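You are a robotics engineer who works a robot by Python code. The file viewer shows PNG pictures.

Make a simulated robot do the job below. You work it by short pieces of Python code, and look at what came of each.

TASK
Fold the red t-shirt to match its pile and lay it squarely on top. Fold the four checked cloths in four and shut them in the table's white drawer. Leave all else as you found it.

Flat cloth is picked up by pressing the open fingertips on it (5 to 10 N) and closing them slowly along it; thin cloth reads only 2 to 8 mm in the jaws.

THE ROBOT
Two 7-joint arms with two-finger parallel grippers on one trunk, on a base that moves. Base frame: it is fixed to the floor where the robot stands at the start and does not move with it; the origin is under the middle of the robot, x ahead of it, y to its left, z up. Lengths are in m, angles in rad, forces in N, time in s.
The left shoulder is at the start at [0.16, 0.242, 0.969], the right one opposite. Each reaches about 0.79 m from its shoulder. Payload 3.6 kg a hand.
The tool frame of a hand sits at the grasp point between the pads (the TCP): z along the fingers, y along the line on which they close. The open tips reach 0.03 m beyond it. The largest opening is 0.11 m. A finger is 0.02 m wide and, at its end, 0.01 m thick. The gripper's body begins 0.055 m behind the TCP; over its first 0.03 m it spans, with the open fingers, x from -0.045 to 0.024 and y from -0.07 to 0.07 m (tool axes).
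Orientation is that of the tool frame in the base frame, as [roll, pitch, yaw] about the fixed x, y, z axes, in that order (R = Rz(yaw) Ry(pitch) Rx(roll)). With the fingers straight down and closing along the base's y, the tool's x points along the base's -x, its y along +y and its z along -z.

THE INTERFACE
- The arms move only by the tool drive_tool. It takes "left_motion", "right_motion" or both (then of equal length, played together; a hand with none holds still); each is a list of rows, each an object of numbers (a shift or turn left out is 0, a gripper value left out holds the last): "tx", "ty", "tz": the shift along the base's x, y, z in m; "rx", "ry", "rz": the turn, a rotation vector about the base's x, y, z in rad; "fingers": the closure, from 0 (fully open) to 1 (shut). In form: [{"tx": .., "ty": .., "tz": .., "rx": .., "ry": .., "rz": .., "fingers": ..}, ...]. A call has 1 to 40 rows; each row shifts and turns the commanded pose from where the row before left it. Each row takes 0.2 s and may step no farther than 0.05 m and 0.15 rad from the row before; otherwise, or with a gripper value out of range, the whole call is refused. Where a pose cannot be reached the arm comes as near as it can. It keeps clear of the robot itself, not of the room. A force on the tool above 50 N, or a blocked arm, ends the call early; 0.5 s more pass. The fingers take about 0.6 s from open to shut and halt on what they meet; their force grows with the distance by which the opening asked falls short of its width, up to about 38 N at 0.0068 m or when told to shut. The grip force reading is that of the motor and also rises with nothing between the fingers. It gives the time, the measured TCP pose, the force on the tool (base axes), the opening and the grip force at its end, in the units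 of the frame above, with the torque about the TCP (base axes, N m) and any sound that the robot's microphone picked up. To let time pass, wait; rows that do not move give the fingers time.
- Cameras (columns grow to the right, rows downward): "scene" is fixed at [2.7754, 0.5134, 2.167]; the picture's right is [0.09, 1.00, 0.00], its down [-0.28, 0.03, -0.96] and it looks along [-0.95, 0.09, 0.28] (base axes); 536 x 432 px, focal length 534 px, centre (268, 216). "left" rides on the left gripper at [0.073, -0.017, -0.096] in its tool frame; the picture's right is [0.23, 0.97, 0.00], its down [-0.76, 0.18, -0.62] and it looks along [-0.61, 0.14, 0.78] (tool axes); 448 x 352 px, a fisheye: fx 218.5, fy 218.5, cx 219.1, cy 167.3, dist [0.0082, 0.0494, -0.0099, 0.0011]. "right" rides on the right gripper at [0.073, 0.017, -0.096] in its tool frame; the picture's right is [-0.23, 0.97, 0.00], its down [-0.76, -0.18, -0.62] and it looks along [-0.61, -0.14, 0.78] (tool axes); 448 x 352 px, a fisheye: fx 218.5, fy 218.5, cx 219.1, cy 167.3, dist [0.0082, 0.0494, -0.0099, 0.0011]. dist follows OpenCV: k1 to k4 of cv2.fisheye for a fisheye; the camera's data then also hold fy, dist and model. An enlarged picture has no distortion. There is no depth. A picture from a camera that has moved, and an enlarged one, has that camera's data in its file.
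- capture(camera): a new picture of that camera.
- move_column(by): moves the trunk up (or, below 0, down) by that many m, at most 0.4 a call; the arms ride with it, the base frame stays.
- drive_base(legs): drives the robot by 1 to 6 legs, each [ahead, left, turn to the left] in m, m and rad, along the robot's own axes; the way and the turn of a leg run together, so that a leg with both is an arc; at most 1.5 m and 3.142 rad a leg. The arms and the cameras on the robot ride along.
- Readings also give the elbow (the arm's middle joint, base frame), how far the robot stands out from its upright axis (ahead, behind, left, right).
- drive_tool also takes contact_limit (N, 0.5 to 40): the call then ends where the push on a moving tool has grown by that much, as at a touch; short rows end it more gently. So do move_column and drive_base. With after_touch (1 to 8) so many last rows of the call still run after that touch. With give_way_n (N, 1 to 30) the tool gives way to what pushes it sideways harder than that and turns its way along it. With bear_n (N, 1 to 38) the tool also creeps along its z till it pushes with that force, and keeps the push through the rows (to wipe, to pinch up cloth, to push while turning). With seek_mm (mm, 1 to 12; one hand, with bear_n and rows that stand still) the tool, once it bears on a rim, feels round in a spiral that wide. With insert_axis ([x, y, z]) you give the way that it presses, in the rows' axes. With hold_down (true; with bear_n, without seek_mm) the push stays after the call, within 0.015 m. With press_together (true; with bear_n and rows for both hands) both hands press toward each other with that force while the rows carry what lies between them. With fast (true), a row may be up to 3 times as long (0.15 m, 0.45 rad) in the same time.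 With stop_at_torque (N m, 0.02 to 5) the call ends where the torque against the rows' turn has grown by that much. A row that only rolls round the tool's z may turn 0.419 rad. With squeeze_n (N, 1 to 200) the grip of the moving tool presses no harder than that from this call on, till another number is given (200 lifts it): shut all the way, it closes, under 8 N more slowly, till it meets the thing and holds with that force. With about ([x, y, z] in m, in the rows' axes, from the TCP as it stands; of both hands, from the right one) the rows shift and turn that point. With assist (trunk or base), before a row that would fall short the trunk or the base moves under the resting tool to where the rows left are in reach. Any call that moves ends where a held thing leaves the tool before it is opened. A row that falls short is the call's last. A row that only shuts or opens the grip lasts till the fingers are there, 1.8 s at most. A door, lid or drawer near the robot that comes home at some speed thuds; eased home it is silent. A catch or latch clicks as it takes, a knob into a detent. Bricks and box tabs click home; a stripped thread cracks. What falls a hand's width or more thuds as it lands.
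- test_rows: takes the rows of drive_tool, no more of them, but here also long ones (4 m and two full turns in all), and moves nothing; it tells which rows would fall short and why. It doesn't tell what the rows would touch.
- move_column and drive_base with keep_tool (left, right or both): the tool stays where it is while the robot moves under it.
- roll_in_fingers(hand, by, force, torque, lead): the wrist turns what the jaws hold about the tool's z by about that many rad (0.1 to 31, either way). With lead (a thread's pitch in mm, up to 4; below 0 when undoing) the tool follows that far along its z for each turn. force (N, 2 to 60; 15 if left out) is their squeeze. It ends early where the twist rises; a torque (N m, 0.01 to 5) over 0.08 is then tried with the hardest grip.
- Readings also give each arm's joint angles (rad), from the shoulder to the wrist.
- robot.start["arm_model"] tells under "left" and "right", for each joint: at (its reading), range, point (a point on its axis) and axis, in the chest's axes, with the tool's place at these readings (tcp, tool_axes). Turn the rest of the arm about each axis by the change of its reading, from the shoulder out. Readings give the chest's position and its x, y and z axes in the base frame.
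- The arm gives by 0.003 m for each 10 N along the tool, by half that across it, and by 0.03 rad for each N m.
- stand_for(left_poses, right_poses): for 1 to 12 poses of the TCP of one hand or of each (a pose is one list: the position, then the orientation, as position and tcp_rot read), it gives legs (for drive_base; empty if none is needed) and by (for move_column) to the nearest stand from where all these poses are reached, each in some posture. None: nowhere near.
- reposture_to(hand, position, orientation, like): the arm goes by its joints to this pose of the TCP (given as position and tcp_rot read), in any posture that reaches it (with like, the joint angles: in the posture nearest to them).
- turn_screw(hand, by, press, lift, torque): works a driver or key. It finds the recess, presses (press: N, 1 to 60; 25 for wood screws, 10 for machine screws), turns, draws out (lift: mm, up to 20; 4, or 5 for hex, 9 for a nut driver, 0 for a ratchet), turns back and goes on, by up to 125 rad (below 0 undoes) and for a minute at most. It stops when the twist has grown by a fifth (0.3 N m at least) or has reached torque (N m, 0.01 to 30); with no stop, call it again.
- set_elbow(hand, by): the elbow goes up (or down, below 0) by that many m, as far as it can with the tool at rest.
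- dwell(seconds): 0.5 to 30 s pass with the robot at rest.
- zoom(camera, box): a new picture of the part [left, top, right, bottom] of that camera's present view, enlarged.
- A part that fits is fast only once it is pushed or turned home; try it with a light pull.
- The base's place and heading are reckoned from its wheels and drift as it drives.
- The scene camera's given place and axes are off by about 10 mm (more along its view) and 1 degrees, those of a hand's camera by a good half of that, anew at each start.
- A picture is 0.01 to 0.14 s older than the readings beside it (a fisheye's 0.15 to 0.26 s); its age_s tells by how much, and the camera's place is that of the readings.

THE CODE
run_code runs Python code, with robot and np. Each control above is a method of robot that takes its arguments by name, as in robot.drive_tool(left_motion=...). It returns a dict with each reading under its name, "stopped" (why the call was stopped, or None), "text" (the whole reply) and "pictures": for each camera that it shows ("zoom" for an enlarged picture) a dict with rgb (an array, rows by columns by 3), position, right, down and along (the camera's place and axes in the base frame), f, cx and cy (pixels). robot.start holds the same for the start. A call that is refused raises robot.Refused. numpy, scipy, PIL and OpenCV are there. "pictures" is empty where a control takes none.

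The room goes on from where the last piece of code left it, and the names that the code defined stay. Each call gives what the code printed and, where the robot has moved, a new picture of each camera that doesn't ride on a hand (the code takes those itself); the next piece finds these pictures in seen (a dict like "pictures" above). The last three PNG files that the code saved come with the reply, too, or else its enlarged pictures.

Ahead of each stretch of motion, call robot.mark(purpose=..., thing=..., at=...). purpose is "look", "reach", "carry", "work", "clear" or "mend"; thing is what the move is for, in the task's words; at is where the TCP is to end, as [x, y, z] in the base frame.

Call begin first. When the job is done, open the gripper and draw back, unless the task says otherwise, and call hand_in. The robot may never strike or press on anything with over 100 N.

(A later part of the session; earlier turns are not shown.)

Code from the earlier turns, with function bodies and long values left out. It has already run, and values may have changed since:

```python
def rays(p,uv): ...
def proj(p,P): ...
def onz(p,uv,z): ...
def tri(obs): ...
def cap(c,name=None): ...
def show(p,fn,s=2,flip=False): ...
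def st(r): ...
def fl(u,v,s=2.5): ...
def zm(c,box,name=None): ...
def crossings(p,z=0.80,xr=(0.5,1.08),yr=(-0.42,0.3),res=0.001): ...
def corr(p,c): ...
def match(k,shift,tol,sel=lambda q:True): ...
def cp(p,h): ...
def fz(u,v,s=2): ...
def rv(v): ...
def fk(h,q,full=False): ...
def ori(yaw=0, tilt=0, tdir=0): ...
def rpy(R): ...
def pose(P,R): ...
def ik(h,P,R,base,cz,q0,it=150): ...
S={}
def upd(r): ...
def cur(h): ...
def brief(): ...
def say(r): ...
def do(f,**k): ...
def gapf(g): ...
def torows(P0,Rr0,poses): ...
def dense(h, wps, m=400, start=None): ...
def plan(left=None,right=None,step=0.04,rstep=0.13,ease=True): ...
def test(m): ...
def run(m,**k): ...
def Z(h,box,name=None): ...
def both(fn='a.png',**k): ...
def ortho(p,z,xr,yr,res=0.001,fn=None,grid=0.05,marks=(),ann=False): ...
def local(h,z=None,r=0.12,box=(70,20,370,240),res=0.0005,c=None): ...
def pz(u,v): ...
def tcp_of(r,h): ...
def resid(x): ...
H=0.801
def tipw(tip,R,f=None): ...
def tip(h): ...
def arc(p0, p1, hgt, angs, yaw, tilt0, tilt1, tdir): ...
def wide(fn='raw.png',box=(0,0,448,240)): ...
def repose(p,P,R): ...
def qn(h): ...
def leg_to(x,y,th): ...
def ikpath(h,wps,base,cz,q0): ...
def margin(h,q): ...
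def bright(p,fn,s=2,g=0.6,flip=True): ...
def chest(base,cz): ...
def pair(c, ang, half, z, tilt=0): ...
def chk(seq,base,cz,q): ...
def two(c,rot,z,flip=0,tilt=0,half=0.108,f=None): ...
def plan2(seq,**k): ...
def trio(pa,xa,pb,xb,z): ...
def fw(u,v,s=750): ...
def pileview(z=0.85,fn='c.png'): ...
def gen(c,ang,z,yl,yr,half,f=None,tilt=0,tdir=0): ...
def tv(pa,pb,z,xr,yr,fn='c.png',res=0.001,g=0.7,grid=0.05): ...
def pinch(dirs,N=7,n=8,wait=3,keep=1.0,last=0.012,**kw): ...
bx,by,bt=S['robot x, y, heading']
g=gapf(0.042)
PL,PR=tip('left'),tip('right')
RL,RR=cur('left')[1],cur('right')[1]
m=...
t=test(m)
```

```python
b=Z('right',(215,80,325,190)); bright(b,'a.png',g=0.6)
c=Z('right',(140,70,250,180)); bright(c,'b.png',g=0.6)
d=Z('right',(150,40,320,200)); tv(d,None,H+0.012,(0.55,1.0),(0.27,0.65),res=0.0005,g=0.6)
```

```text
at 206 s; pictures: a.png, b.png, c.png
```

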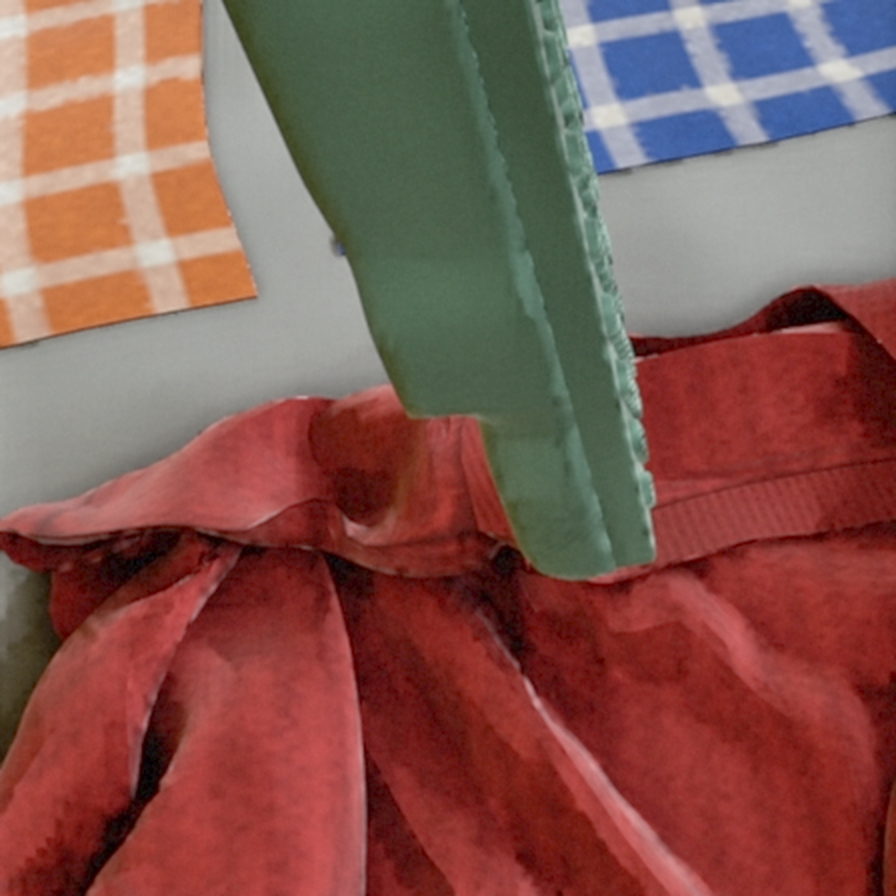

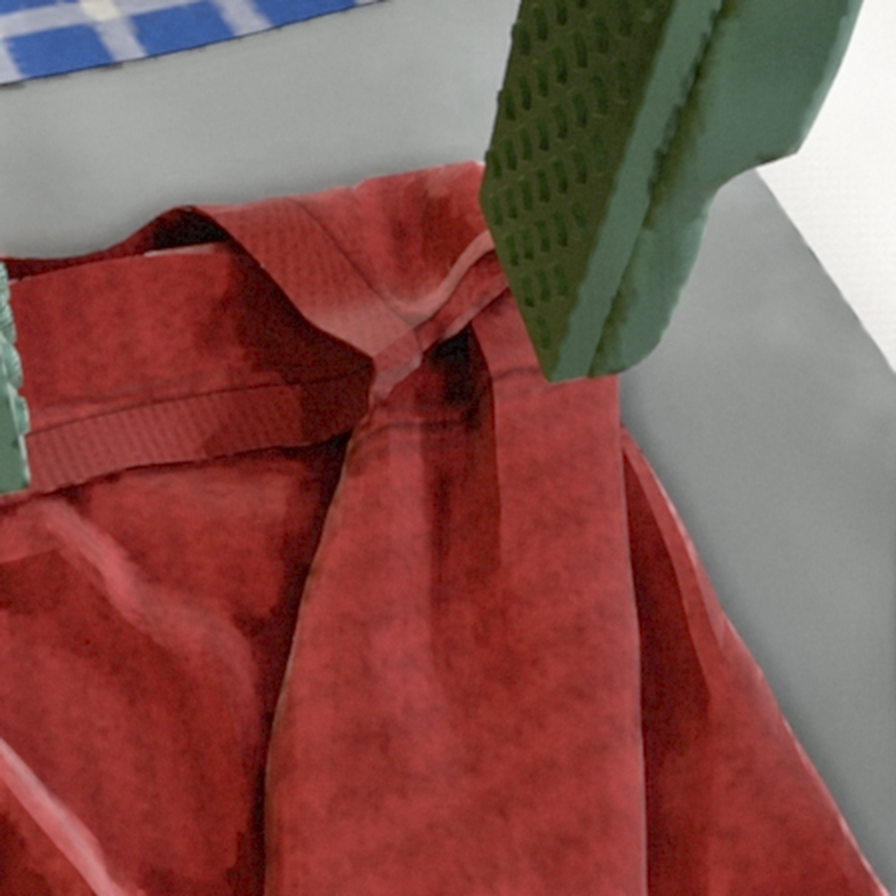

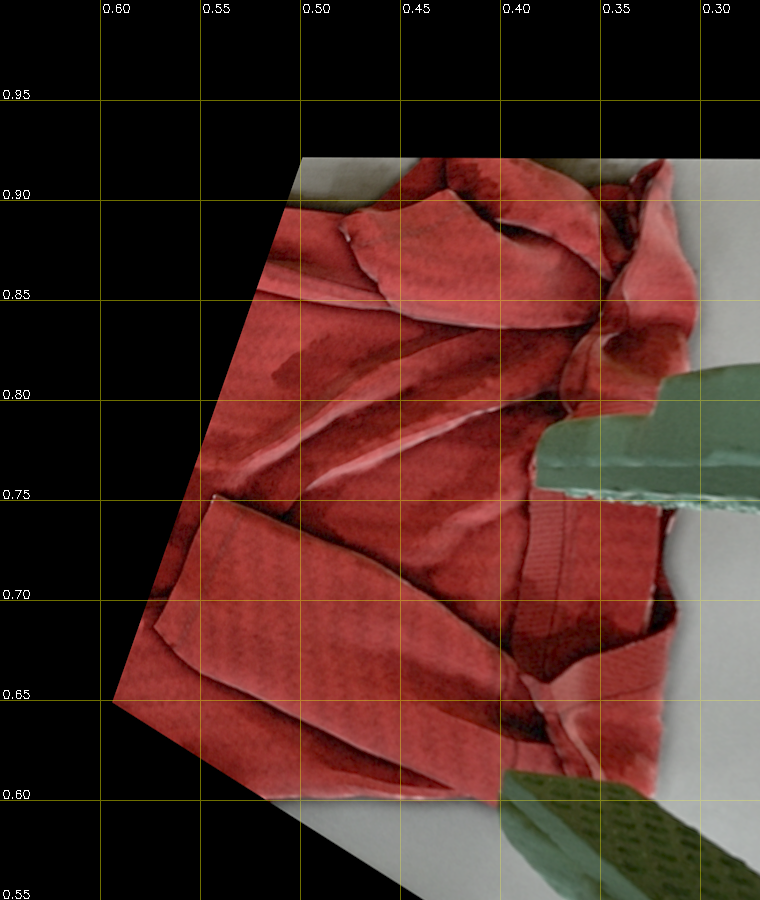

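```python
robot.mark(purpose='mend',thing='red t-shirt: slide it left and turn the collar out',at=[0.83,0.93,0.837])
m=plan(left=[tipw([0.83,0.86,H+0.08],ori(-100),gapf(0.1)),tipw([0.84,0.845,H+0.008],ori(-102),gapf(0.1))],right=[tipw([0.735,0.49,H+0.17],ori(-92),gapf(0.036)),tipw([0.73,0.475,H+0.10],ori(-90),gapf(0.032))])
t=test(m)
if 'every row' in t['text']:
    run(m)
    rows=[{},{},{}]+[{'tx':-0.003,'ty':0.015,'rz':0.02} for _ in range(6)]
    do('drive_tool',left_motion=rows,bear_n=5,hold_down=True); brief()
    pa=Z('left',(40,0,400,230)); pb=Z('right',(70,0,370,230))
    tv(pb,None,H+0.012,(0.55,1.0),(0.3,0.7),res=0.0005,g=0.6); bright(pa,'a.png',g=0.7)
```

```text
9 rows: every row is in reach
left joints allow a turn about the tool's z of: [2.793, -3.84] | right joints allow a turn about the tool's z of: [4.538, -1.92]
left joints allow a turn about the tool's z of: [2.793, -3.491]
left [0.8223 0.9348 0.8351] z [ 0.   -0.01 -1.  ] yaw -95.5 F [0.3, -2.1, 5.7] gap 0.0998 grip 0.2 q [ 1.6   0.69 -1.49  1.47  1.99 -1.81 -0.33] el [0.6  1.12 1.05]
right [0.7299 0.4751 0.9311] z [ 0.  0. -1.] yaw -89.9 F [-0.1, -0.2, -0.4] gap 0.0334 grip 0.1 q [ 2.2   0.82 -2.    1.94 -1.85  1.62 -1.01] el [0.56 0.25 1.18]
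t 210.2 base [0.2414, 0.6991, -0.005] chest [0.3236, 0.6976, 1.1044] stopped None
at 210 s; pictures: scene, c.png, a.png
```

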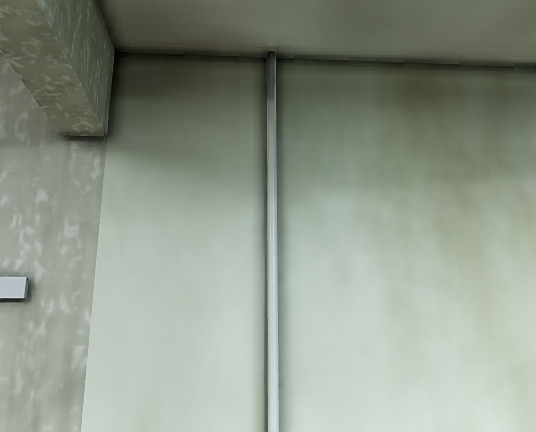

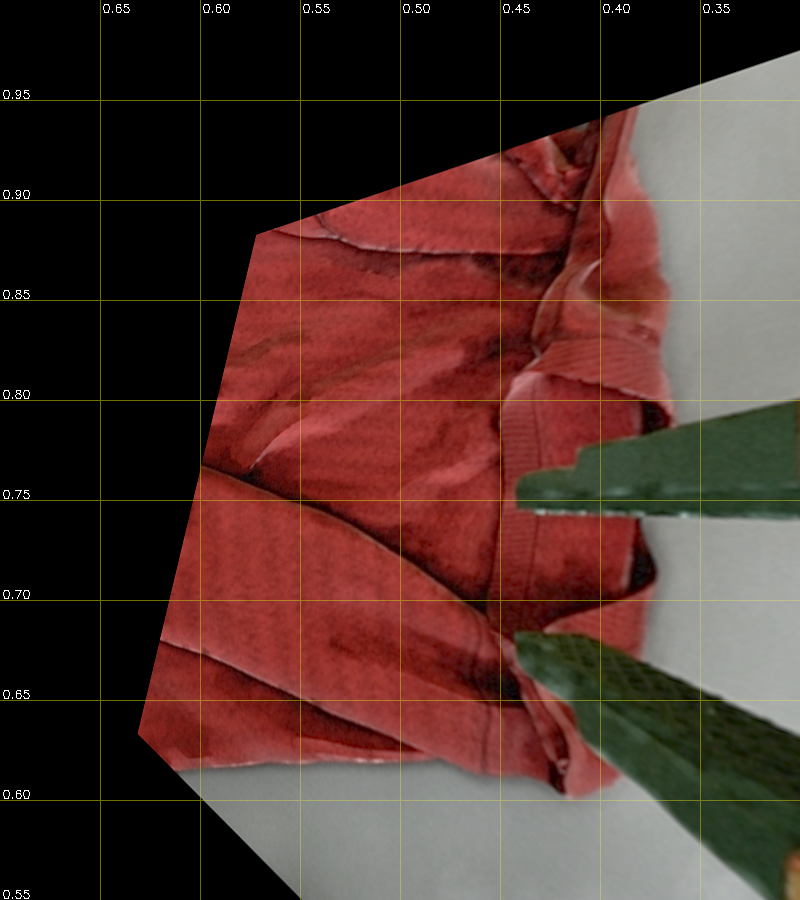

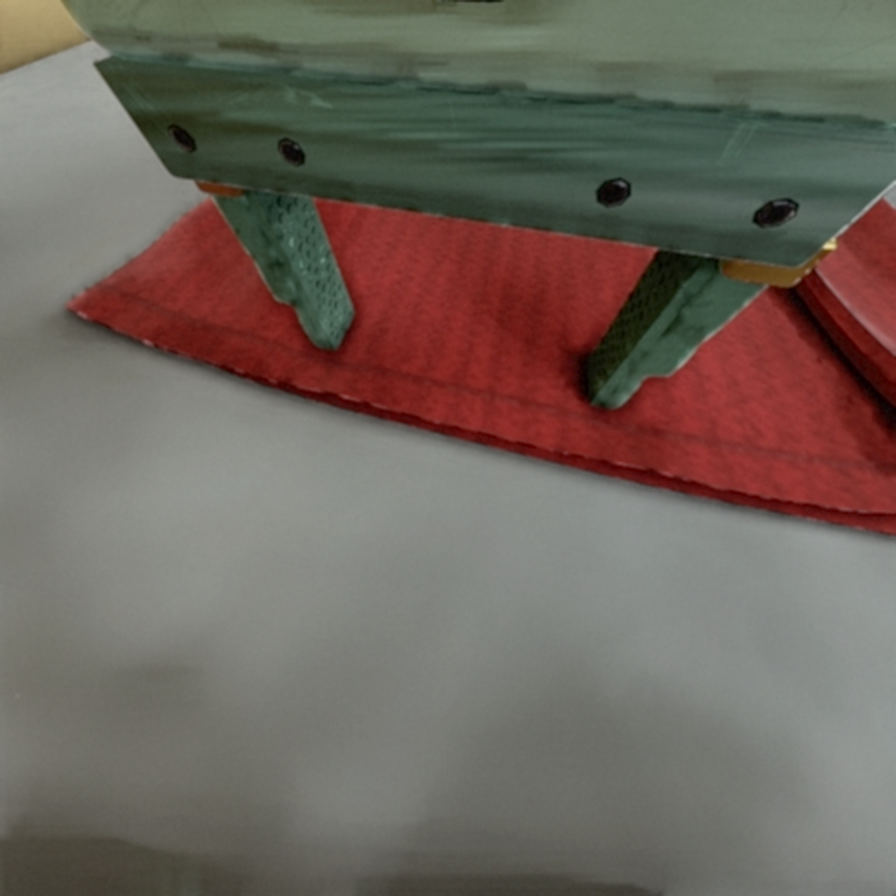

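```python
m=plan(right=[tipw([0.752,0.445,H+0.05],ori(-90,12,-90)),tipw([0.752,0.441,H+0.016],ori(-90,15,-90))],step=0.03)
t=test(m)
if 'every row' in t['text']:
    run(m); pinch({'right':None},N=4.5,n=6); brief()
    m=plan(right=[tipw([0.752,0.425,H+0.045],ori(-90,0,90)),tipw([0.752,0.38,H+0.065],ori(-90,25,90))],step=0.025)
    run(m); brief(); bright(Z('right',(60,10,380,230)),'a.png',g=0.6)
```

```text
5 rows: every row is in reach
right joints allow a turn about the tool's z of: [4.363, -2.094]
right joints allow a turn about the tool's z of: [4.363, -2.094]
left [0.8218 0.9354 0.8352] z [ 0.   -0.01 -1.  ] yaw -95.0 F [0.4, -1.7, 5.3] gap 0.0998 grip 0.1 q [ 1.6   0.69 -1.49  1.47  1.99 -1.81 -0.32] el [0.6  1.12 1.05]
right [0.7513 0.4471 0.8393] z [ 0.   -0.26 -0.97] yaw -90.3 F [-0.4, -0.6, 5.0] gap 0.0053 grip 5.1 q [ 2.06  0.66 -2.16  1.81 -2.07  1.6  -0.93] el [0.6  0.28 1.15]
t 219.0 base [0.2414, 0.6991, -0.005] chest [0.3231, 0.6979, 1.1043] stopped None
right joints allow a turn about the tool's z of: [4.538, -1.396]
left [0.8216 0.9344 0.8353] z [ 0.   -0.01 -1.  ] yaw -94.9 F [-0.7, -3.2, 5.8] gap 0.0997 grip 0.1 q [ 1.6   0.69 -1.49  1.47  1.99 -1.81 -0.32] el [0.6  1.12 1.05]
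right [0.7526 0.3677 0.8906] z [ 0.    0.43 -0.9 ] yaw -89.7 F [0.3, 4.2, -1.6] gap 0.003 grip 38.1 q [ 1.98  1.18 -1.92  1.68 -1.51  1.41 -1.61] el [0.49 0.18 1.12]
t 220.9 base [0.2414, 0.6991, -0.005] chest [0.3235, 0.6979, 1.1043] stopped None
at 221 s; pictures: scene, a.png
```

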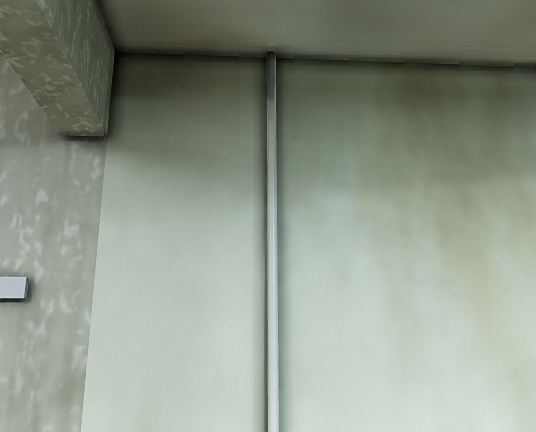

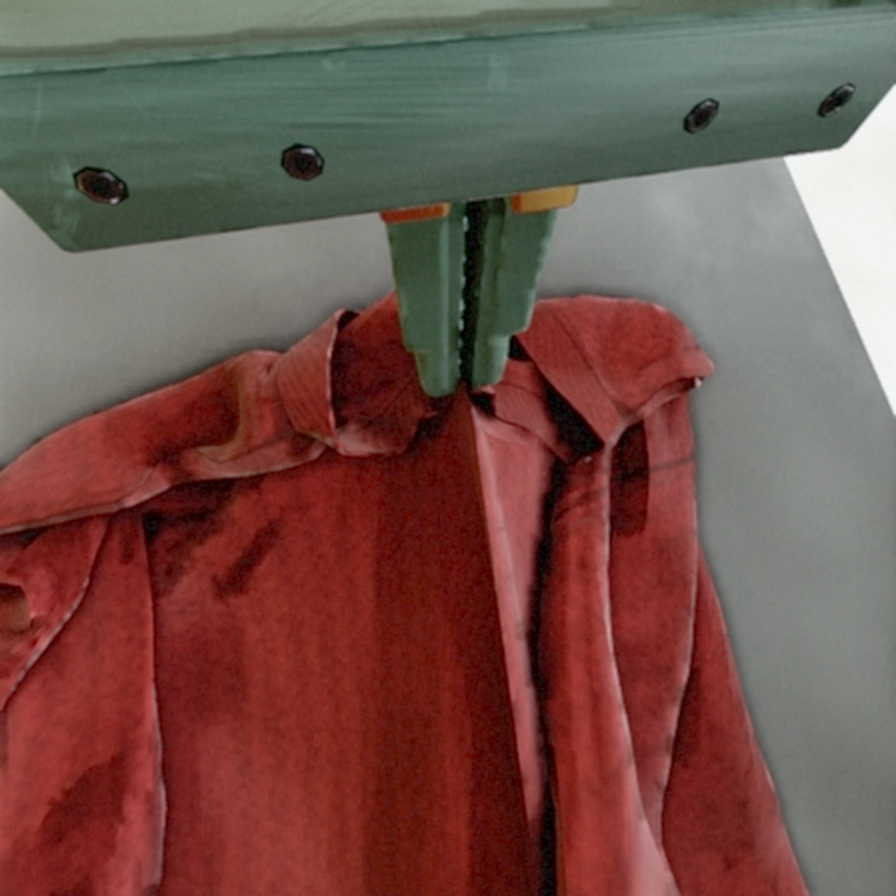

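```python
g=gapf(0.06)
m=plan(right=[tipw([0.752,0.425,H+0.035],ori(-90,5,90),1.0),tipw([0.756,0.435,H+0.035],ori(-90,0,90),gapf(0.03)),tipw([0.772,0.47,H+0.05],ori(-90,15,-90),g),tipw([0.778,0.50,H+0.03],ori(-90,28,-90),g)],step=0.025)
t=test(m)
if 'every row' in t['text']:
    run(m); brief(); pb=Z('right',(60,10,380,230)); bright(pb,'a.png',g=0.6); tv(pb,None,H+0.008,(0.55,1.0),(0.3,0.6),res=0.0005,g=0.6)
```

```text
9 rows: every row is in reach
right joints allow a turn about the tool's z of: [4.363, -2.094]
left [0.8214 0.9351 0.8355] z [ 0.   -0.01 -1.  ] yaw -95.0 F [0.3, -1.1, 4.0] gap 0.0998 grip 0.0 q [ 1.6   0.69 -1.49  1.47  1.99 -1.81 -0.32] el [0.6  1.12 1.05]
right [0.7776 0.5139 0.8579] z [-0.   -0.47 -0.88] yaw -90.1 F [0.2, -0.3, -0.6] gap 0.0598 grip 0.2 q [ 2.08  0.29 -2.22  1.58 -2.03  1.78 -0.94] el [0.64 0.39 1.17]
t 223.5 base [0.2414, 0.6991, -0.005] chest [0.3238, 0.6977, 1.1043] stopped None
at 223 s; pictures: scene, a.png, c.png
```

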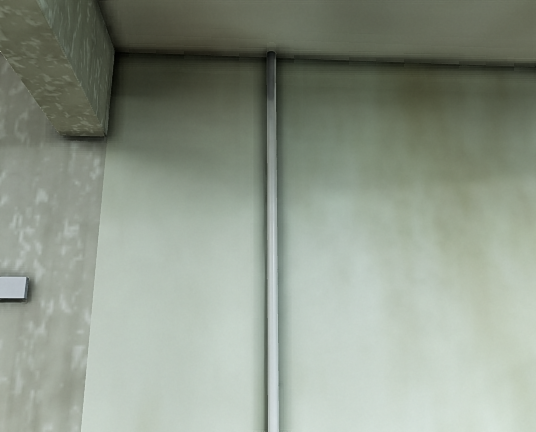

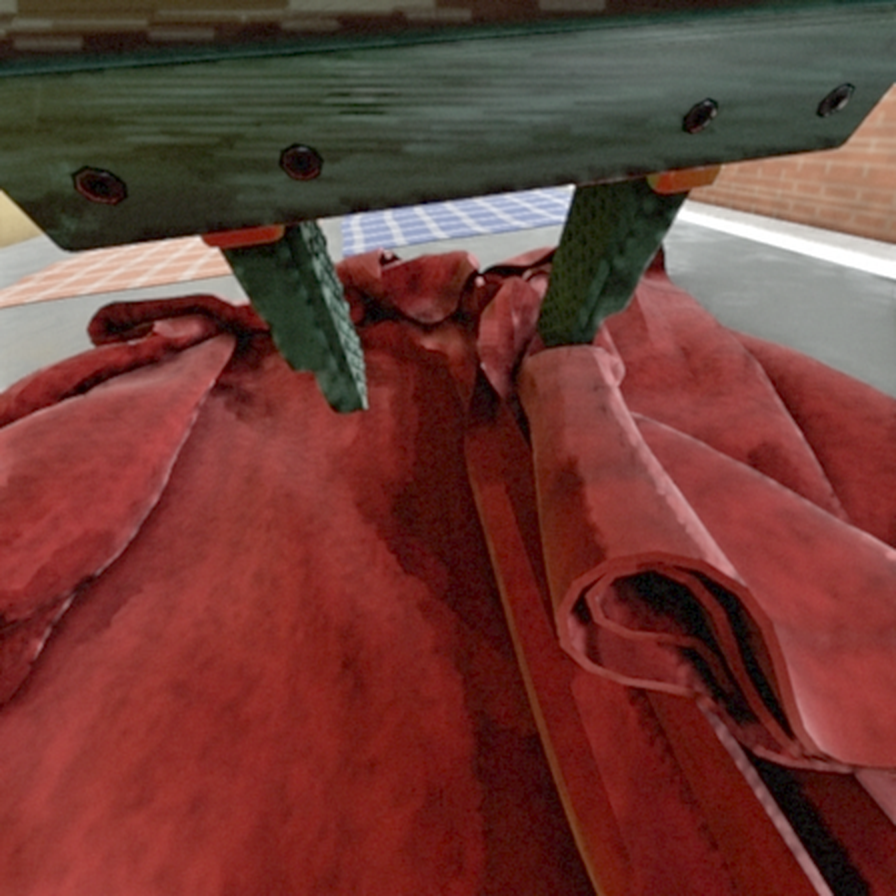

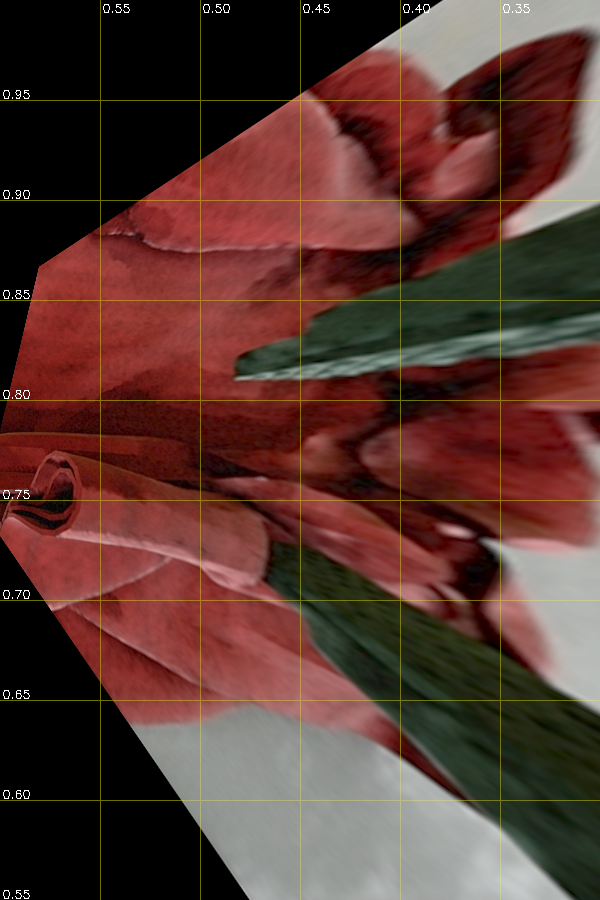

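```python
g=gapf(0.02)
m=plan(right=[tipw([0.80,0.495,H+0.025],ori(-90,28,-90),g),tipw([0.803,0.475,H+0.0135],ori(-90,28,-90),g),tipw([0.795,0.40,H+0.013],ori(-90,28,-90),g),tipw([0.79,0.27,H+0.012],ori(-90,25,-90),g)],step=0.015)
t=test(m)
if 'every row' in t['text']:
    run(m); brief()
    bright(Z('right',(40,0,400,230)),'b.png',g=0.6)
    m=plan(right=[tipw([0.79,0.27,H+0.08],ori(-90,15,-90),g),tipw([0.80,0.42,H+0.26],ori(-90),gapf(0.11))])
    run(m); brief()
    pb=Z('right',(40,0,400,200)); bright(pb,'a.png',g=0.6); tv(pb,None,H+0.008,(0.5,1.15),(0.2,0.8),res=0.0007,g=0.6)
```

```text
19 rows: every row is in reach
right joints allow a turn about the tool's z of: [4.712, -1.745]
left [0.8215 0.9354 0.8355] z [ 0.   -0.01 -1.  ] yaw -95.0 F [1.1, 0.1, 5.0] gap 0.0998 grip 0.0 q [ 1.6   0.69 -1.49  1.47  1.99 -1.81 -0.32] el [0.6  1.12 1.05]
right [0.7895 0.2816 0.8402] z [-0.   -0.42 -0.91] yaw -89.9 F [0.3, 0.3, -0.8] gap 0.0198 grip 0.0 q [ 2.04  0.87 -2.21  1.57 -2.26  1.67 -1.34] el [0.56 0.23 1.13]
t 228.1 base [0.2414, 0.6991, -0.005] chest [0.3232, 0.6977, 1.1052] stopped None
right joints allow a turn about the tool's z of: [5.061, -1.396]
left [0.8214 0.9352 0.8355] z [ 0. -0. -1.] yaw -95.0 F [1.1, 0.2, 4.2] gap 0.0998 grip 0.1 q [ 1.6   0.69 -1.49  1.47  1.99 -1.81 -0.32] el [0.6  1.12 1.05]
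right [0.7999 0.4193 1.0905] z [ 0. -0. -1.] yaw -90.3 F [0.2, -0.3, -0.4] gap 0.1101 grip 0.0 q [ 2.42  0.72 -1.95  1.43 -1.84  2.07 -1.63] el [0.56 0.27 1.24]
t 231.1 base [0.2414, 0.6991, -0.005] chest [0.3232, 0.6976, 1.1051] stopped None
at 231 s; pictures: scene, b.png, a.png, c.png
```

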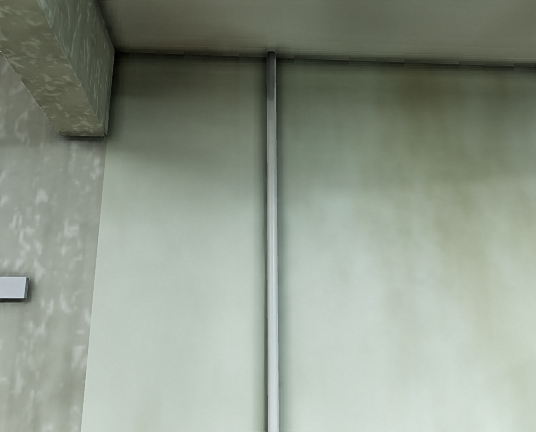

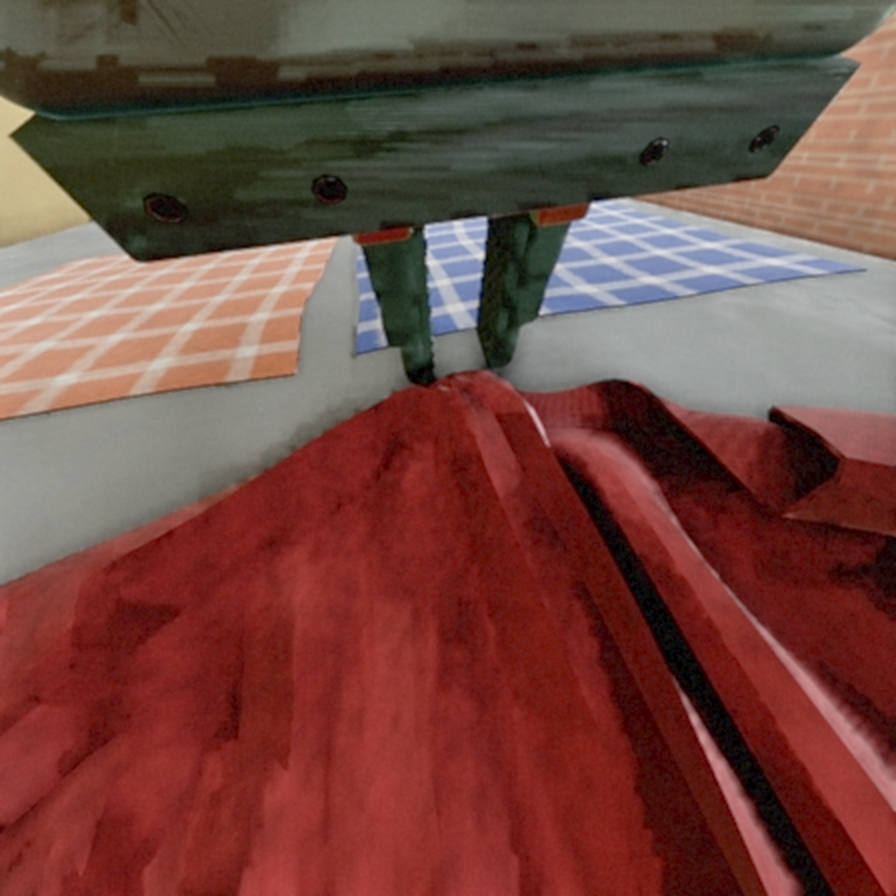

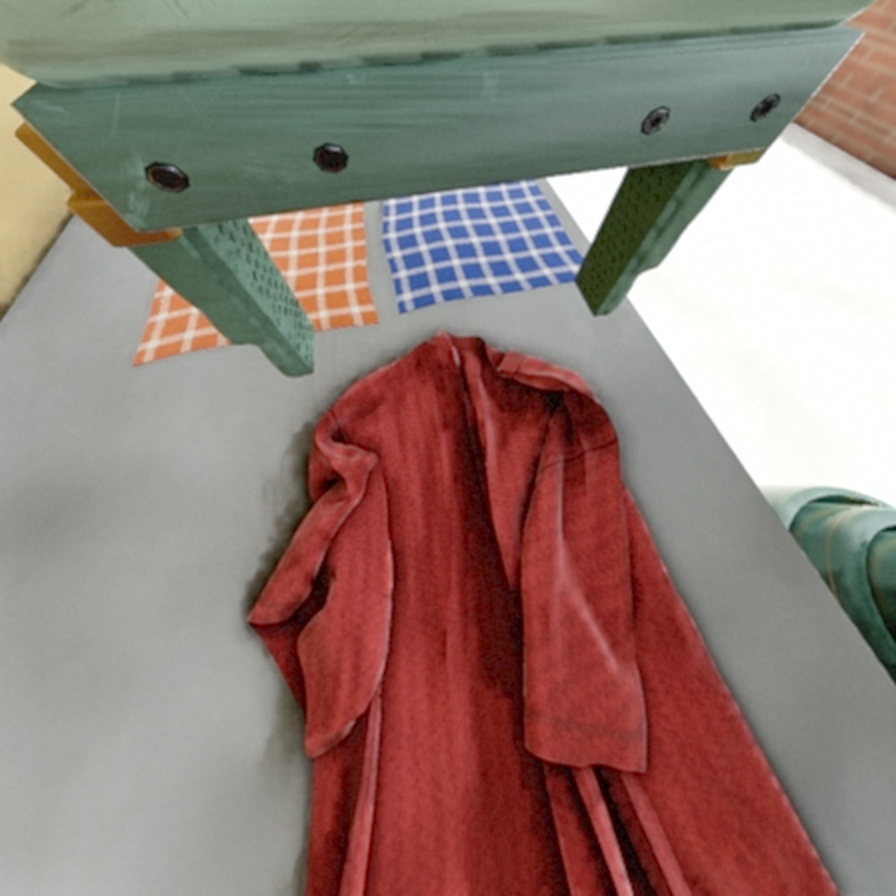

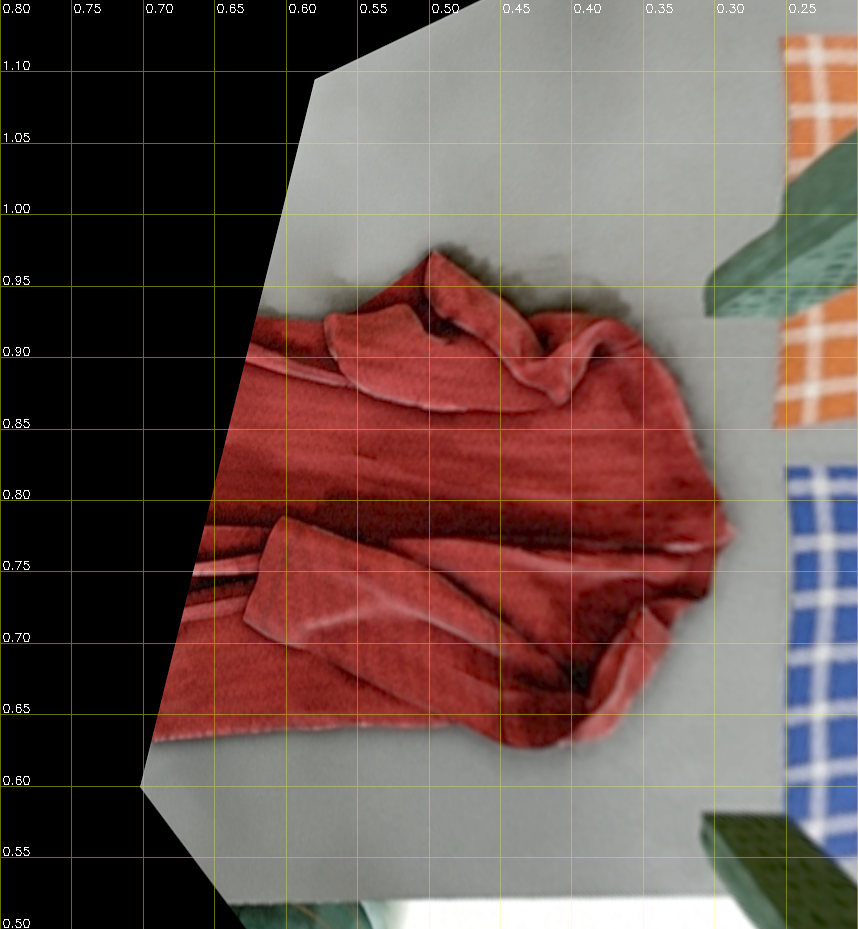

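```python
robot.mark(purpose='mend',thing='red t-shirt: near sleeve tip and hem corner',at=[0.70,0.97,0.84])
PL=tip('left')
m=plan(left=[tipw(PL+[0,0,0.05],ori(-95),gapf(0.1)),tipw([0.76,0.99,H+0.18],ori(-92),gapf(0.1))],right=[tipw([0.785,0.50,H+0.19],ori(-90),gapf(0.07)),tipw([0.775,0.585,H+0.09],ori(-90),gapf(0.04))])
t=test(m)
if 'every row' in t['text']:
    run(m); brief()
    pa=Z('left',(10,0,440,230)); pb=Z('right',(70,0,370,230))
    tv(pa,None,H+0.006,(0.5,1.15),(0.6,1.1),res=0.0007,g=0.6); tv(pb,None,H+0.018,(0.62,0.92),(0.45,0.72),'b.png',res=0.0004,g=0.6,grid=0.02); bright(pb,'a.png',g=0.6)
```

```text
8 rows: every row is in reach
left joints allow a turn about the tool's z of: [3.491, -3.491] | right joints allow a turn about the tool's z of: [4.363, -2.094]
left [0.7607 0.9909 1.0093] z [-0.01  0.   -1.  ] yaw -92.0 F [0.2, 0.0, 0.1] gap 0.0998 grip 0.0 q [ 2.01  0.94 -1.54  1.73  2.49 -2.18 -0.03] el [0.55 1.18 1.14]
right [0.7758 0.5859 0.9208] z [-0. -0. -1.] yaw -90.3 F [0.2, -0.5, -0.7] gap 0.04 grip 0.0 q [ 2.01  0.47 -1.82  1.64 -1.91  1.7  -0.95] el [0.63 0.34 1.15]
t 233.3 base [0.2414, 0.6991, -0.005] chest [0.3236, 0.6979, 1.1051] stopped None
at 233 s; pictures: scene, c.png, b.png, a.png
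```

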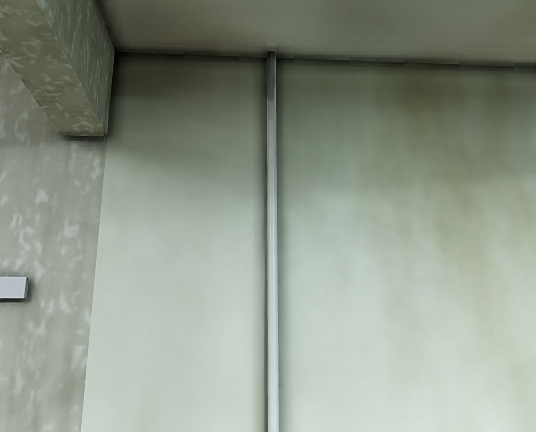

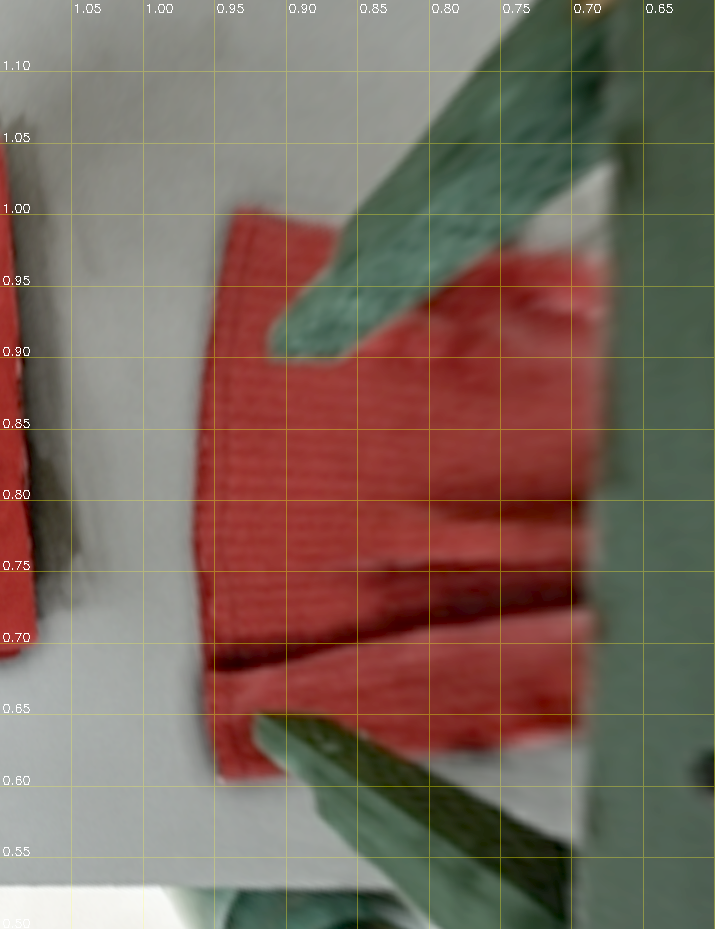

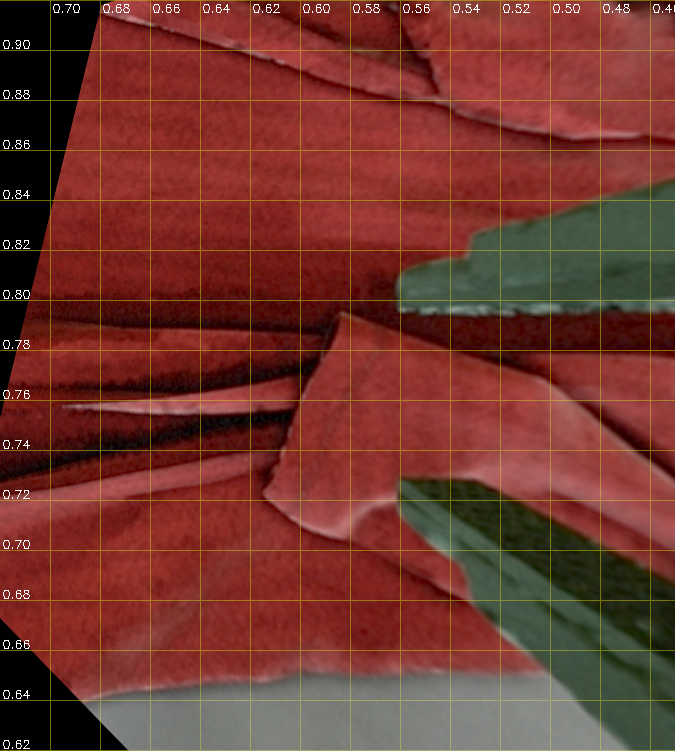

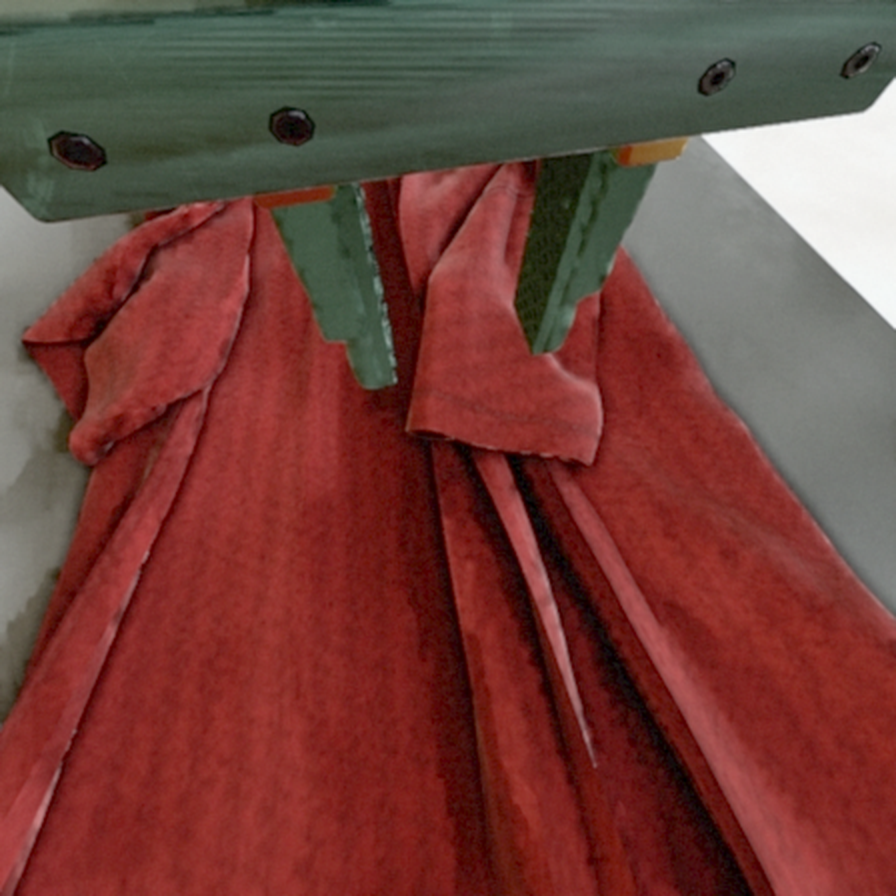

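```python
def zat(h,P,r=50):
    u=proj(cp(cap(h),h),P)[0]; l,t_=u[0]-r,u[1]-r
    cx,cy=np.clip(u[0],r,448-r),np.clip(u[1],3,349); hh=min(r,cy,352-cy)
    return Z(h,(cx-r,cy-hh,cx+r,cy+hh))
a=zat('left',[0.66,0.94,H+0.01],45); bright(a,'a.png',g=0.6)
b=zat('left',[0.96,0.91,H+0.01],40); bright(b,'b.png',g=0.6)
```

```text
at 233 s; pictures: a.png, b.png
```

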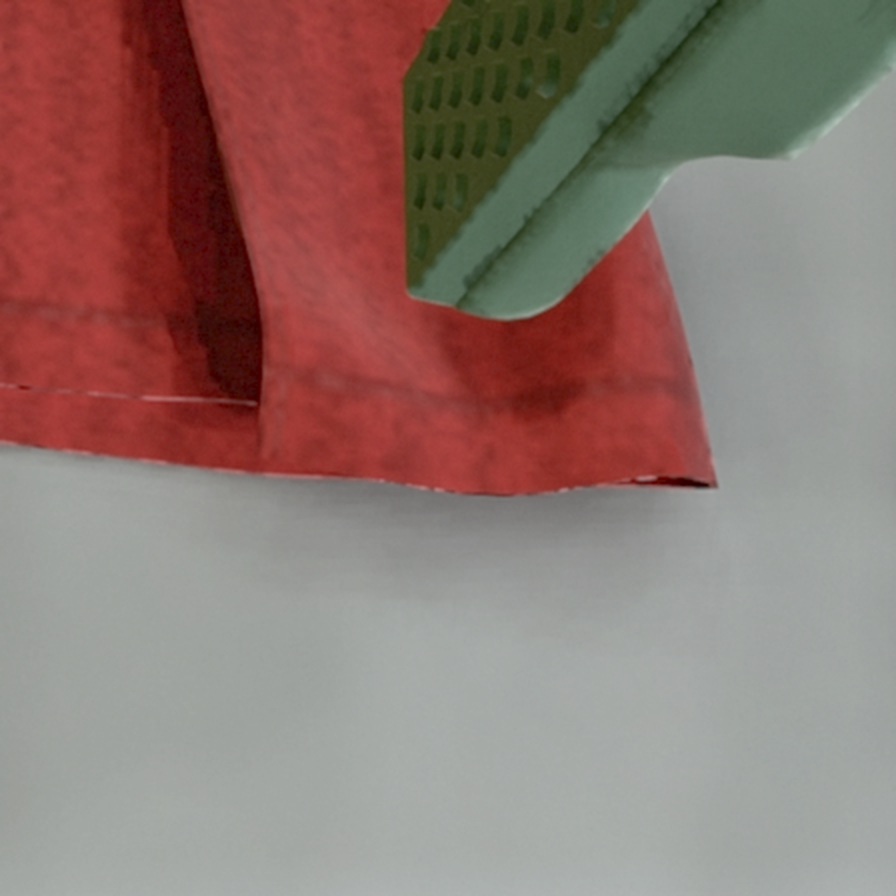

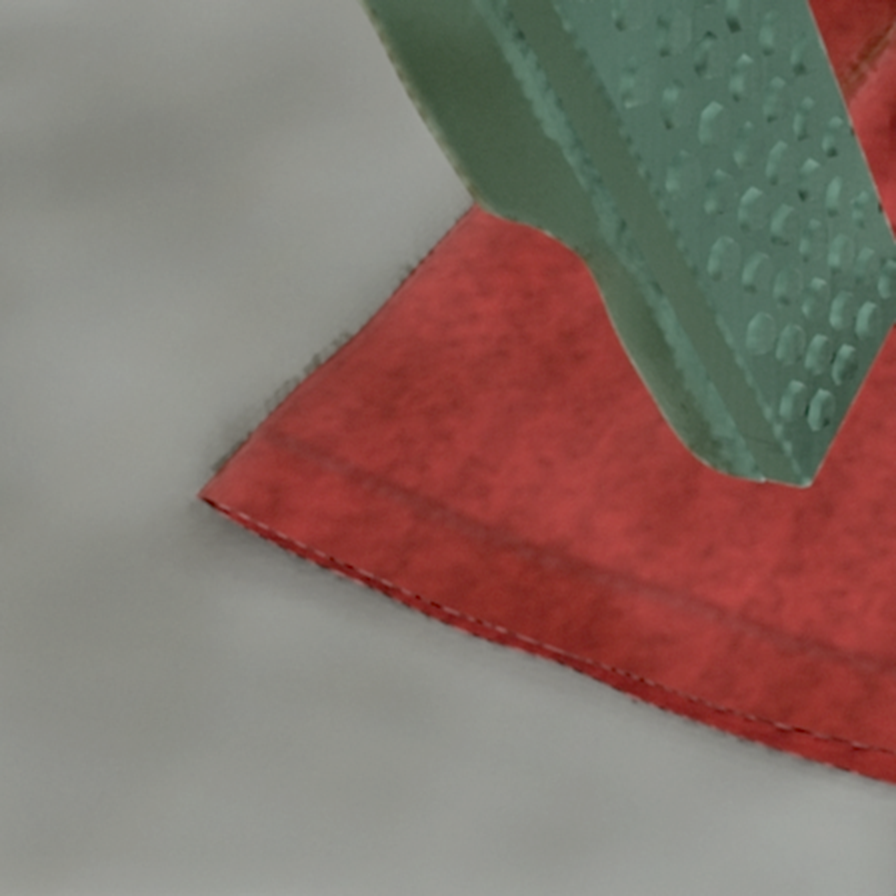

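```python
m=plan(right=[tipw([0.786,0.577,H+0.025],ori(-95),gapf(0.046))],left=[tipw([0.62,0.97,H+0.11],ori(-90),gapf(0.042))],step=0.03)
t=test(m)
if 'every row' in t['text']:
    run(m); bright(Z('right',(100,40,340,220)),'b.png',g=0.6)
    do('drive_tool',right_motion=[{'tx':-0.005,'fingers':gapf(0.046*(1-(i+1)/4))} for i in range(4)]+[{'fingers':1.0}]); brief()
    if S['right_finger_gap']>0.0015:
        robot.mark(purpose='mend',thing='red t-shirt: open the near side',at=[0.45,0.48,0.86])
        run(plan(right=[tipw([0.745,0.56,H+0.08],ori(-95)),tipw([0.68,0.53,H+0.14],ori(-92))],step=0.03)); brief()
    wide(box=(40,0,410,240))
```

```text
7 rows: every row is in reach
left joints allow a turn about the tool's z of: [3.84, -2.967] | right joints allow a turn about the tool's z of: [4.189, -2.094]
right joints allow a turn about the tool's z of: [4.189, -2.269]
left [0.6202 0.9697 0.9403] z [ 0.  0. -1.] yaw -90.0 F [0.6, 0.0, 0.2] gap 0.0418 grip 0.0 q [ 1.91  1.21 -1.57  2.37  2.31 -1.97  0.24] el [0.48 1.22 1.12]
right [0.7659 0.5764 0.8563] z [-0.    0.01 -1.  ] yaw -94.7 F [0.4, 0.0, -0.4] gap 0.0048 grip 10.1 q [ 1.88  0.51 -1.84  1.69 -2.    1.58 -0.79] el [0.63 0.33 1.11]
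t 236.5 base [0.2414, 0.6991, -0.005] chest [0.3235, 0.6979, 1.1051] stopped None
right joints allow a turn about the tool's z of: [4.363, -2.269]
left [0.6202 0.9699 0.9401] z [ 0.  0. -1.] yaw -90.0 F [0.4, 0.1, 0.2] gap 0.0418 grip 0.1 q [ 1.91  1.21 -1.57  2.37  2.31 -1.97  0.24] el [0.48 1.22 1.12]
right [0.6797 0.5302 0.9711] z [ 0.01 -0.01 -1.  ] yaw -92.2 F [0.0, -0.3, -0.6] gap 0.0048 grip 10.5 q [ 2.16  0.77 -1.77  2.1  -1.9   1.79 -0.78] el [0.58 0.26 1.18]
t 238.4 base [0.2414, 0.6991, -0.005] chest [0.3235, 0.698, 1.1051] stopped None
at 238 s; pictures: scene, b.png, raw.png
```

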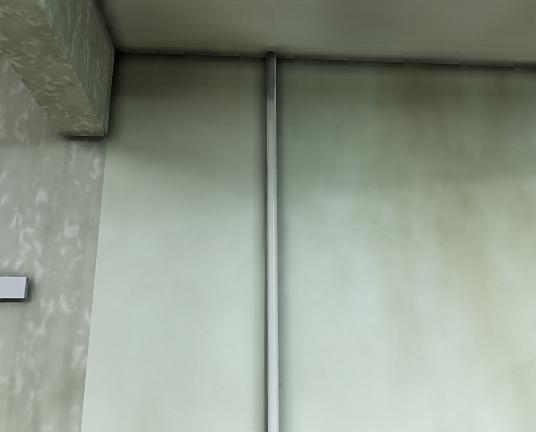

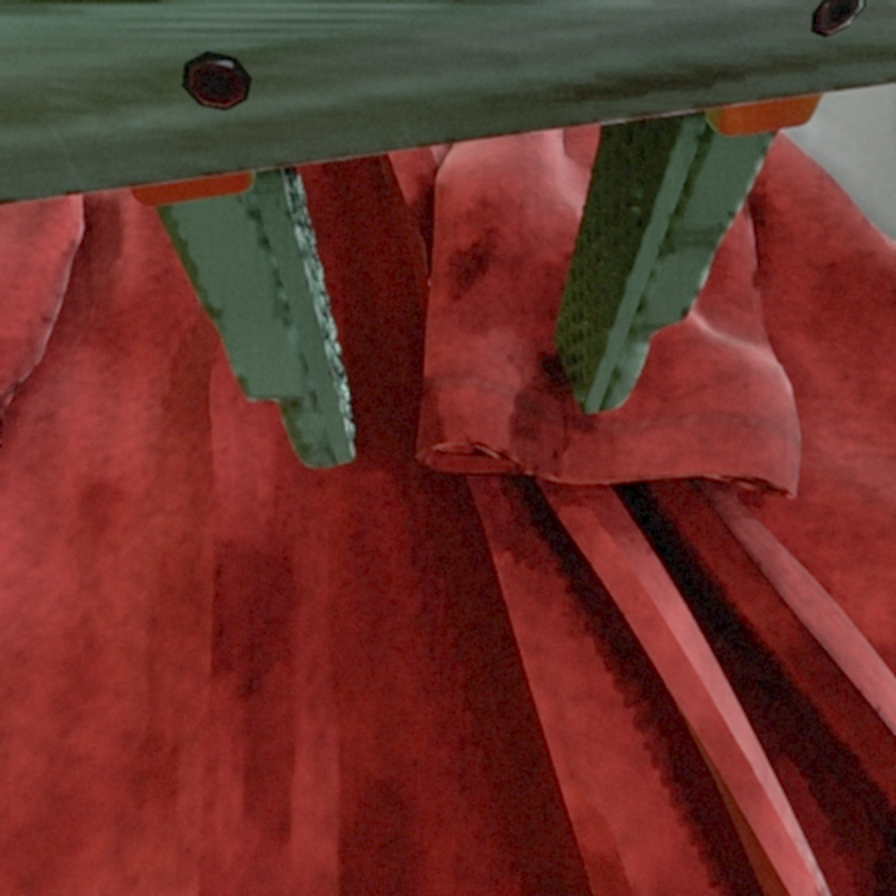

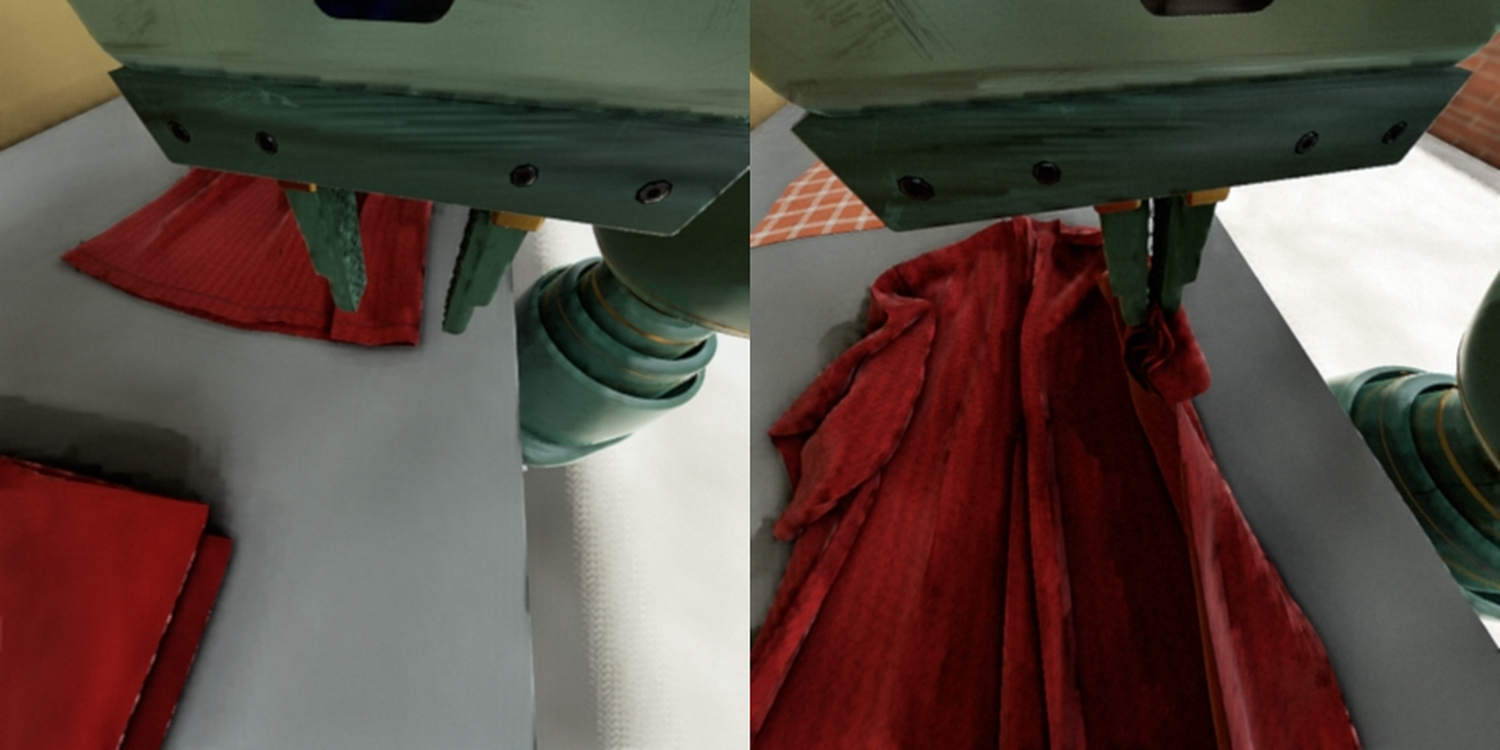

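```python
do('drive_base',legs=[leg_to(0.03,0.70,0.0)],keep_tool='left'); brief()
m=plan(right=[tipw([0.42,0.49,H+0.09],ori(-90)),tipw([0.365,0.465,H+0.05],ori(-90))],step=0.02)
t=test(m)
if 'every row' in t['text']:
    run(m); brief(); pa,pb=wide(); tv(pa,pb,H+0.006,(0.35,1.1),(0.25,1.05))
```

```text
left [0.6201 0.9677 0.9406] z [ 0.  0. -1.] yaw -90.4 F [0.2, -0.1, 0.3] gap 0.0418 grip 0.0 q [ 1.82  0.74 -1.5   1.43  2.24 -2.03 -0.21] el [0.38 1.13 1.11]
right [0.468  0.5305 0.971 ] z [ 0. -0. -1.] yaw -92.1 F [0.7, -0.2, -1.2] gap 0.0048 grip 10.2 q [ 2.15  0.76 -1.77  2.1  -1.89  1.79 -0.79] el [0.36 0.26 1.18]
t 243.7 base [0.0291, 0.6929, 0.005] chest [0.1112, 0.6976, 1.105] stopped None
9 rows: right hand would fall short: row 9 (row 9: joint 4 at its end (1 is at the shoulder); short by 0.008 m and 0.0 rad; the last pose is in reach with the trunk moved by 0.05 m; with assist the robot looks for a place from which the rows are in reach)
at 244 s; pictures: scene
```

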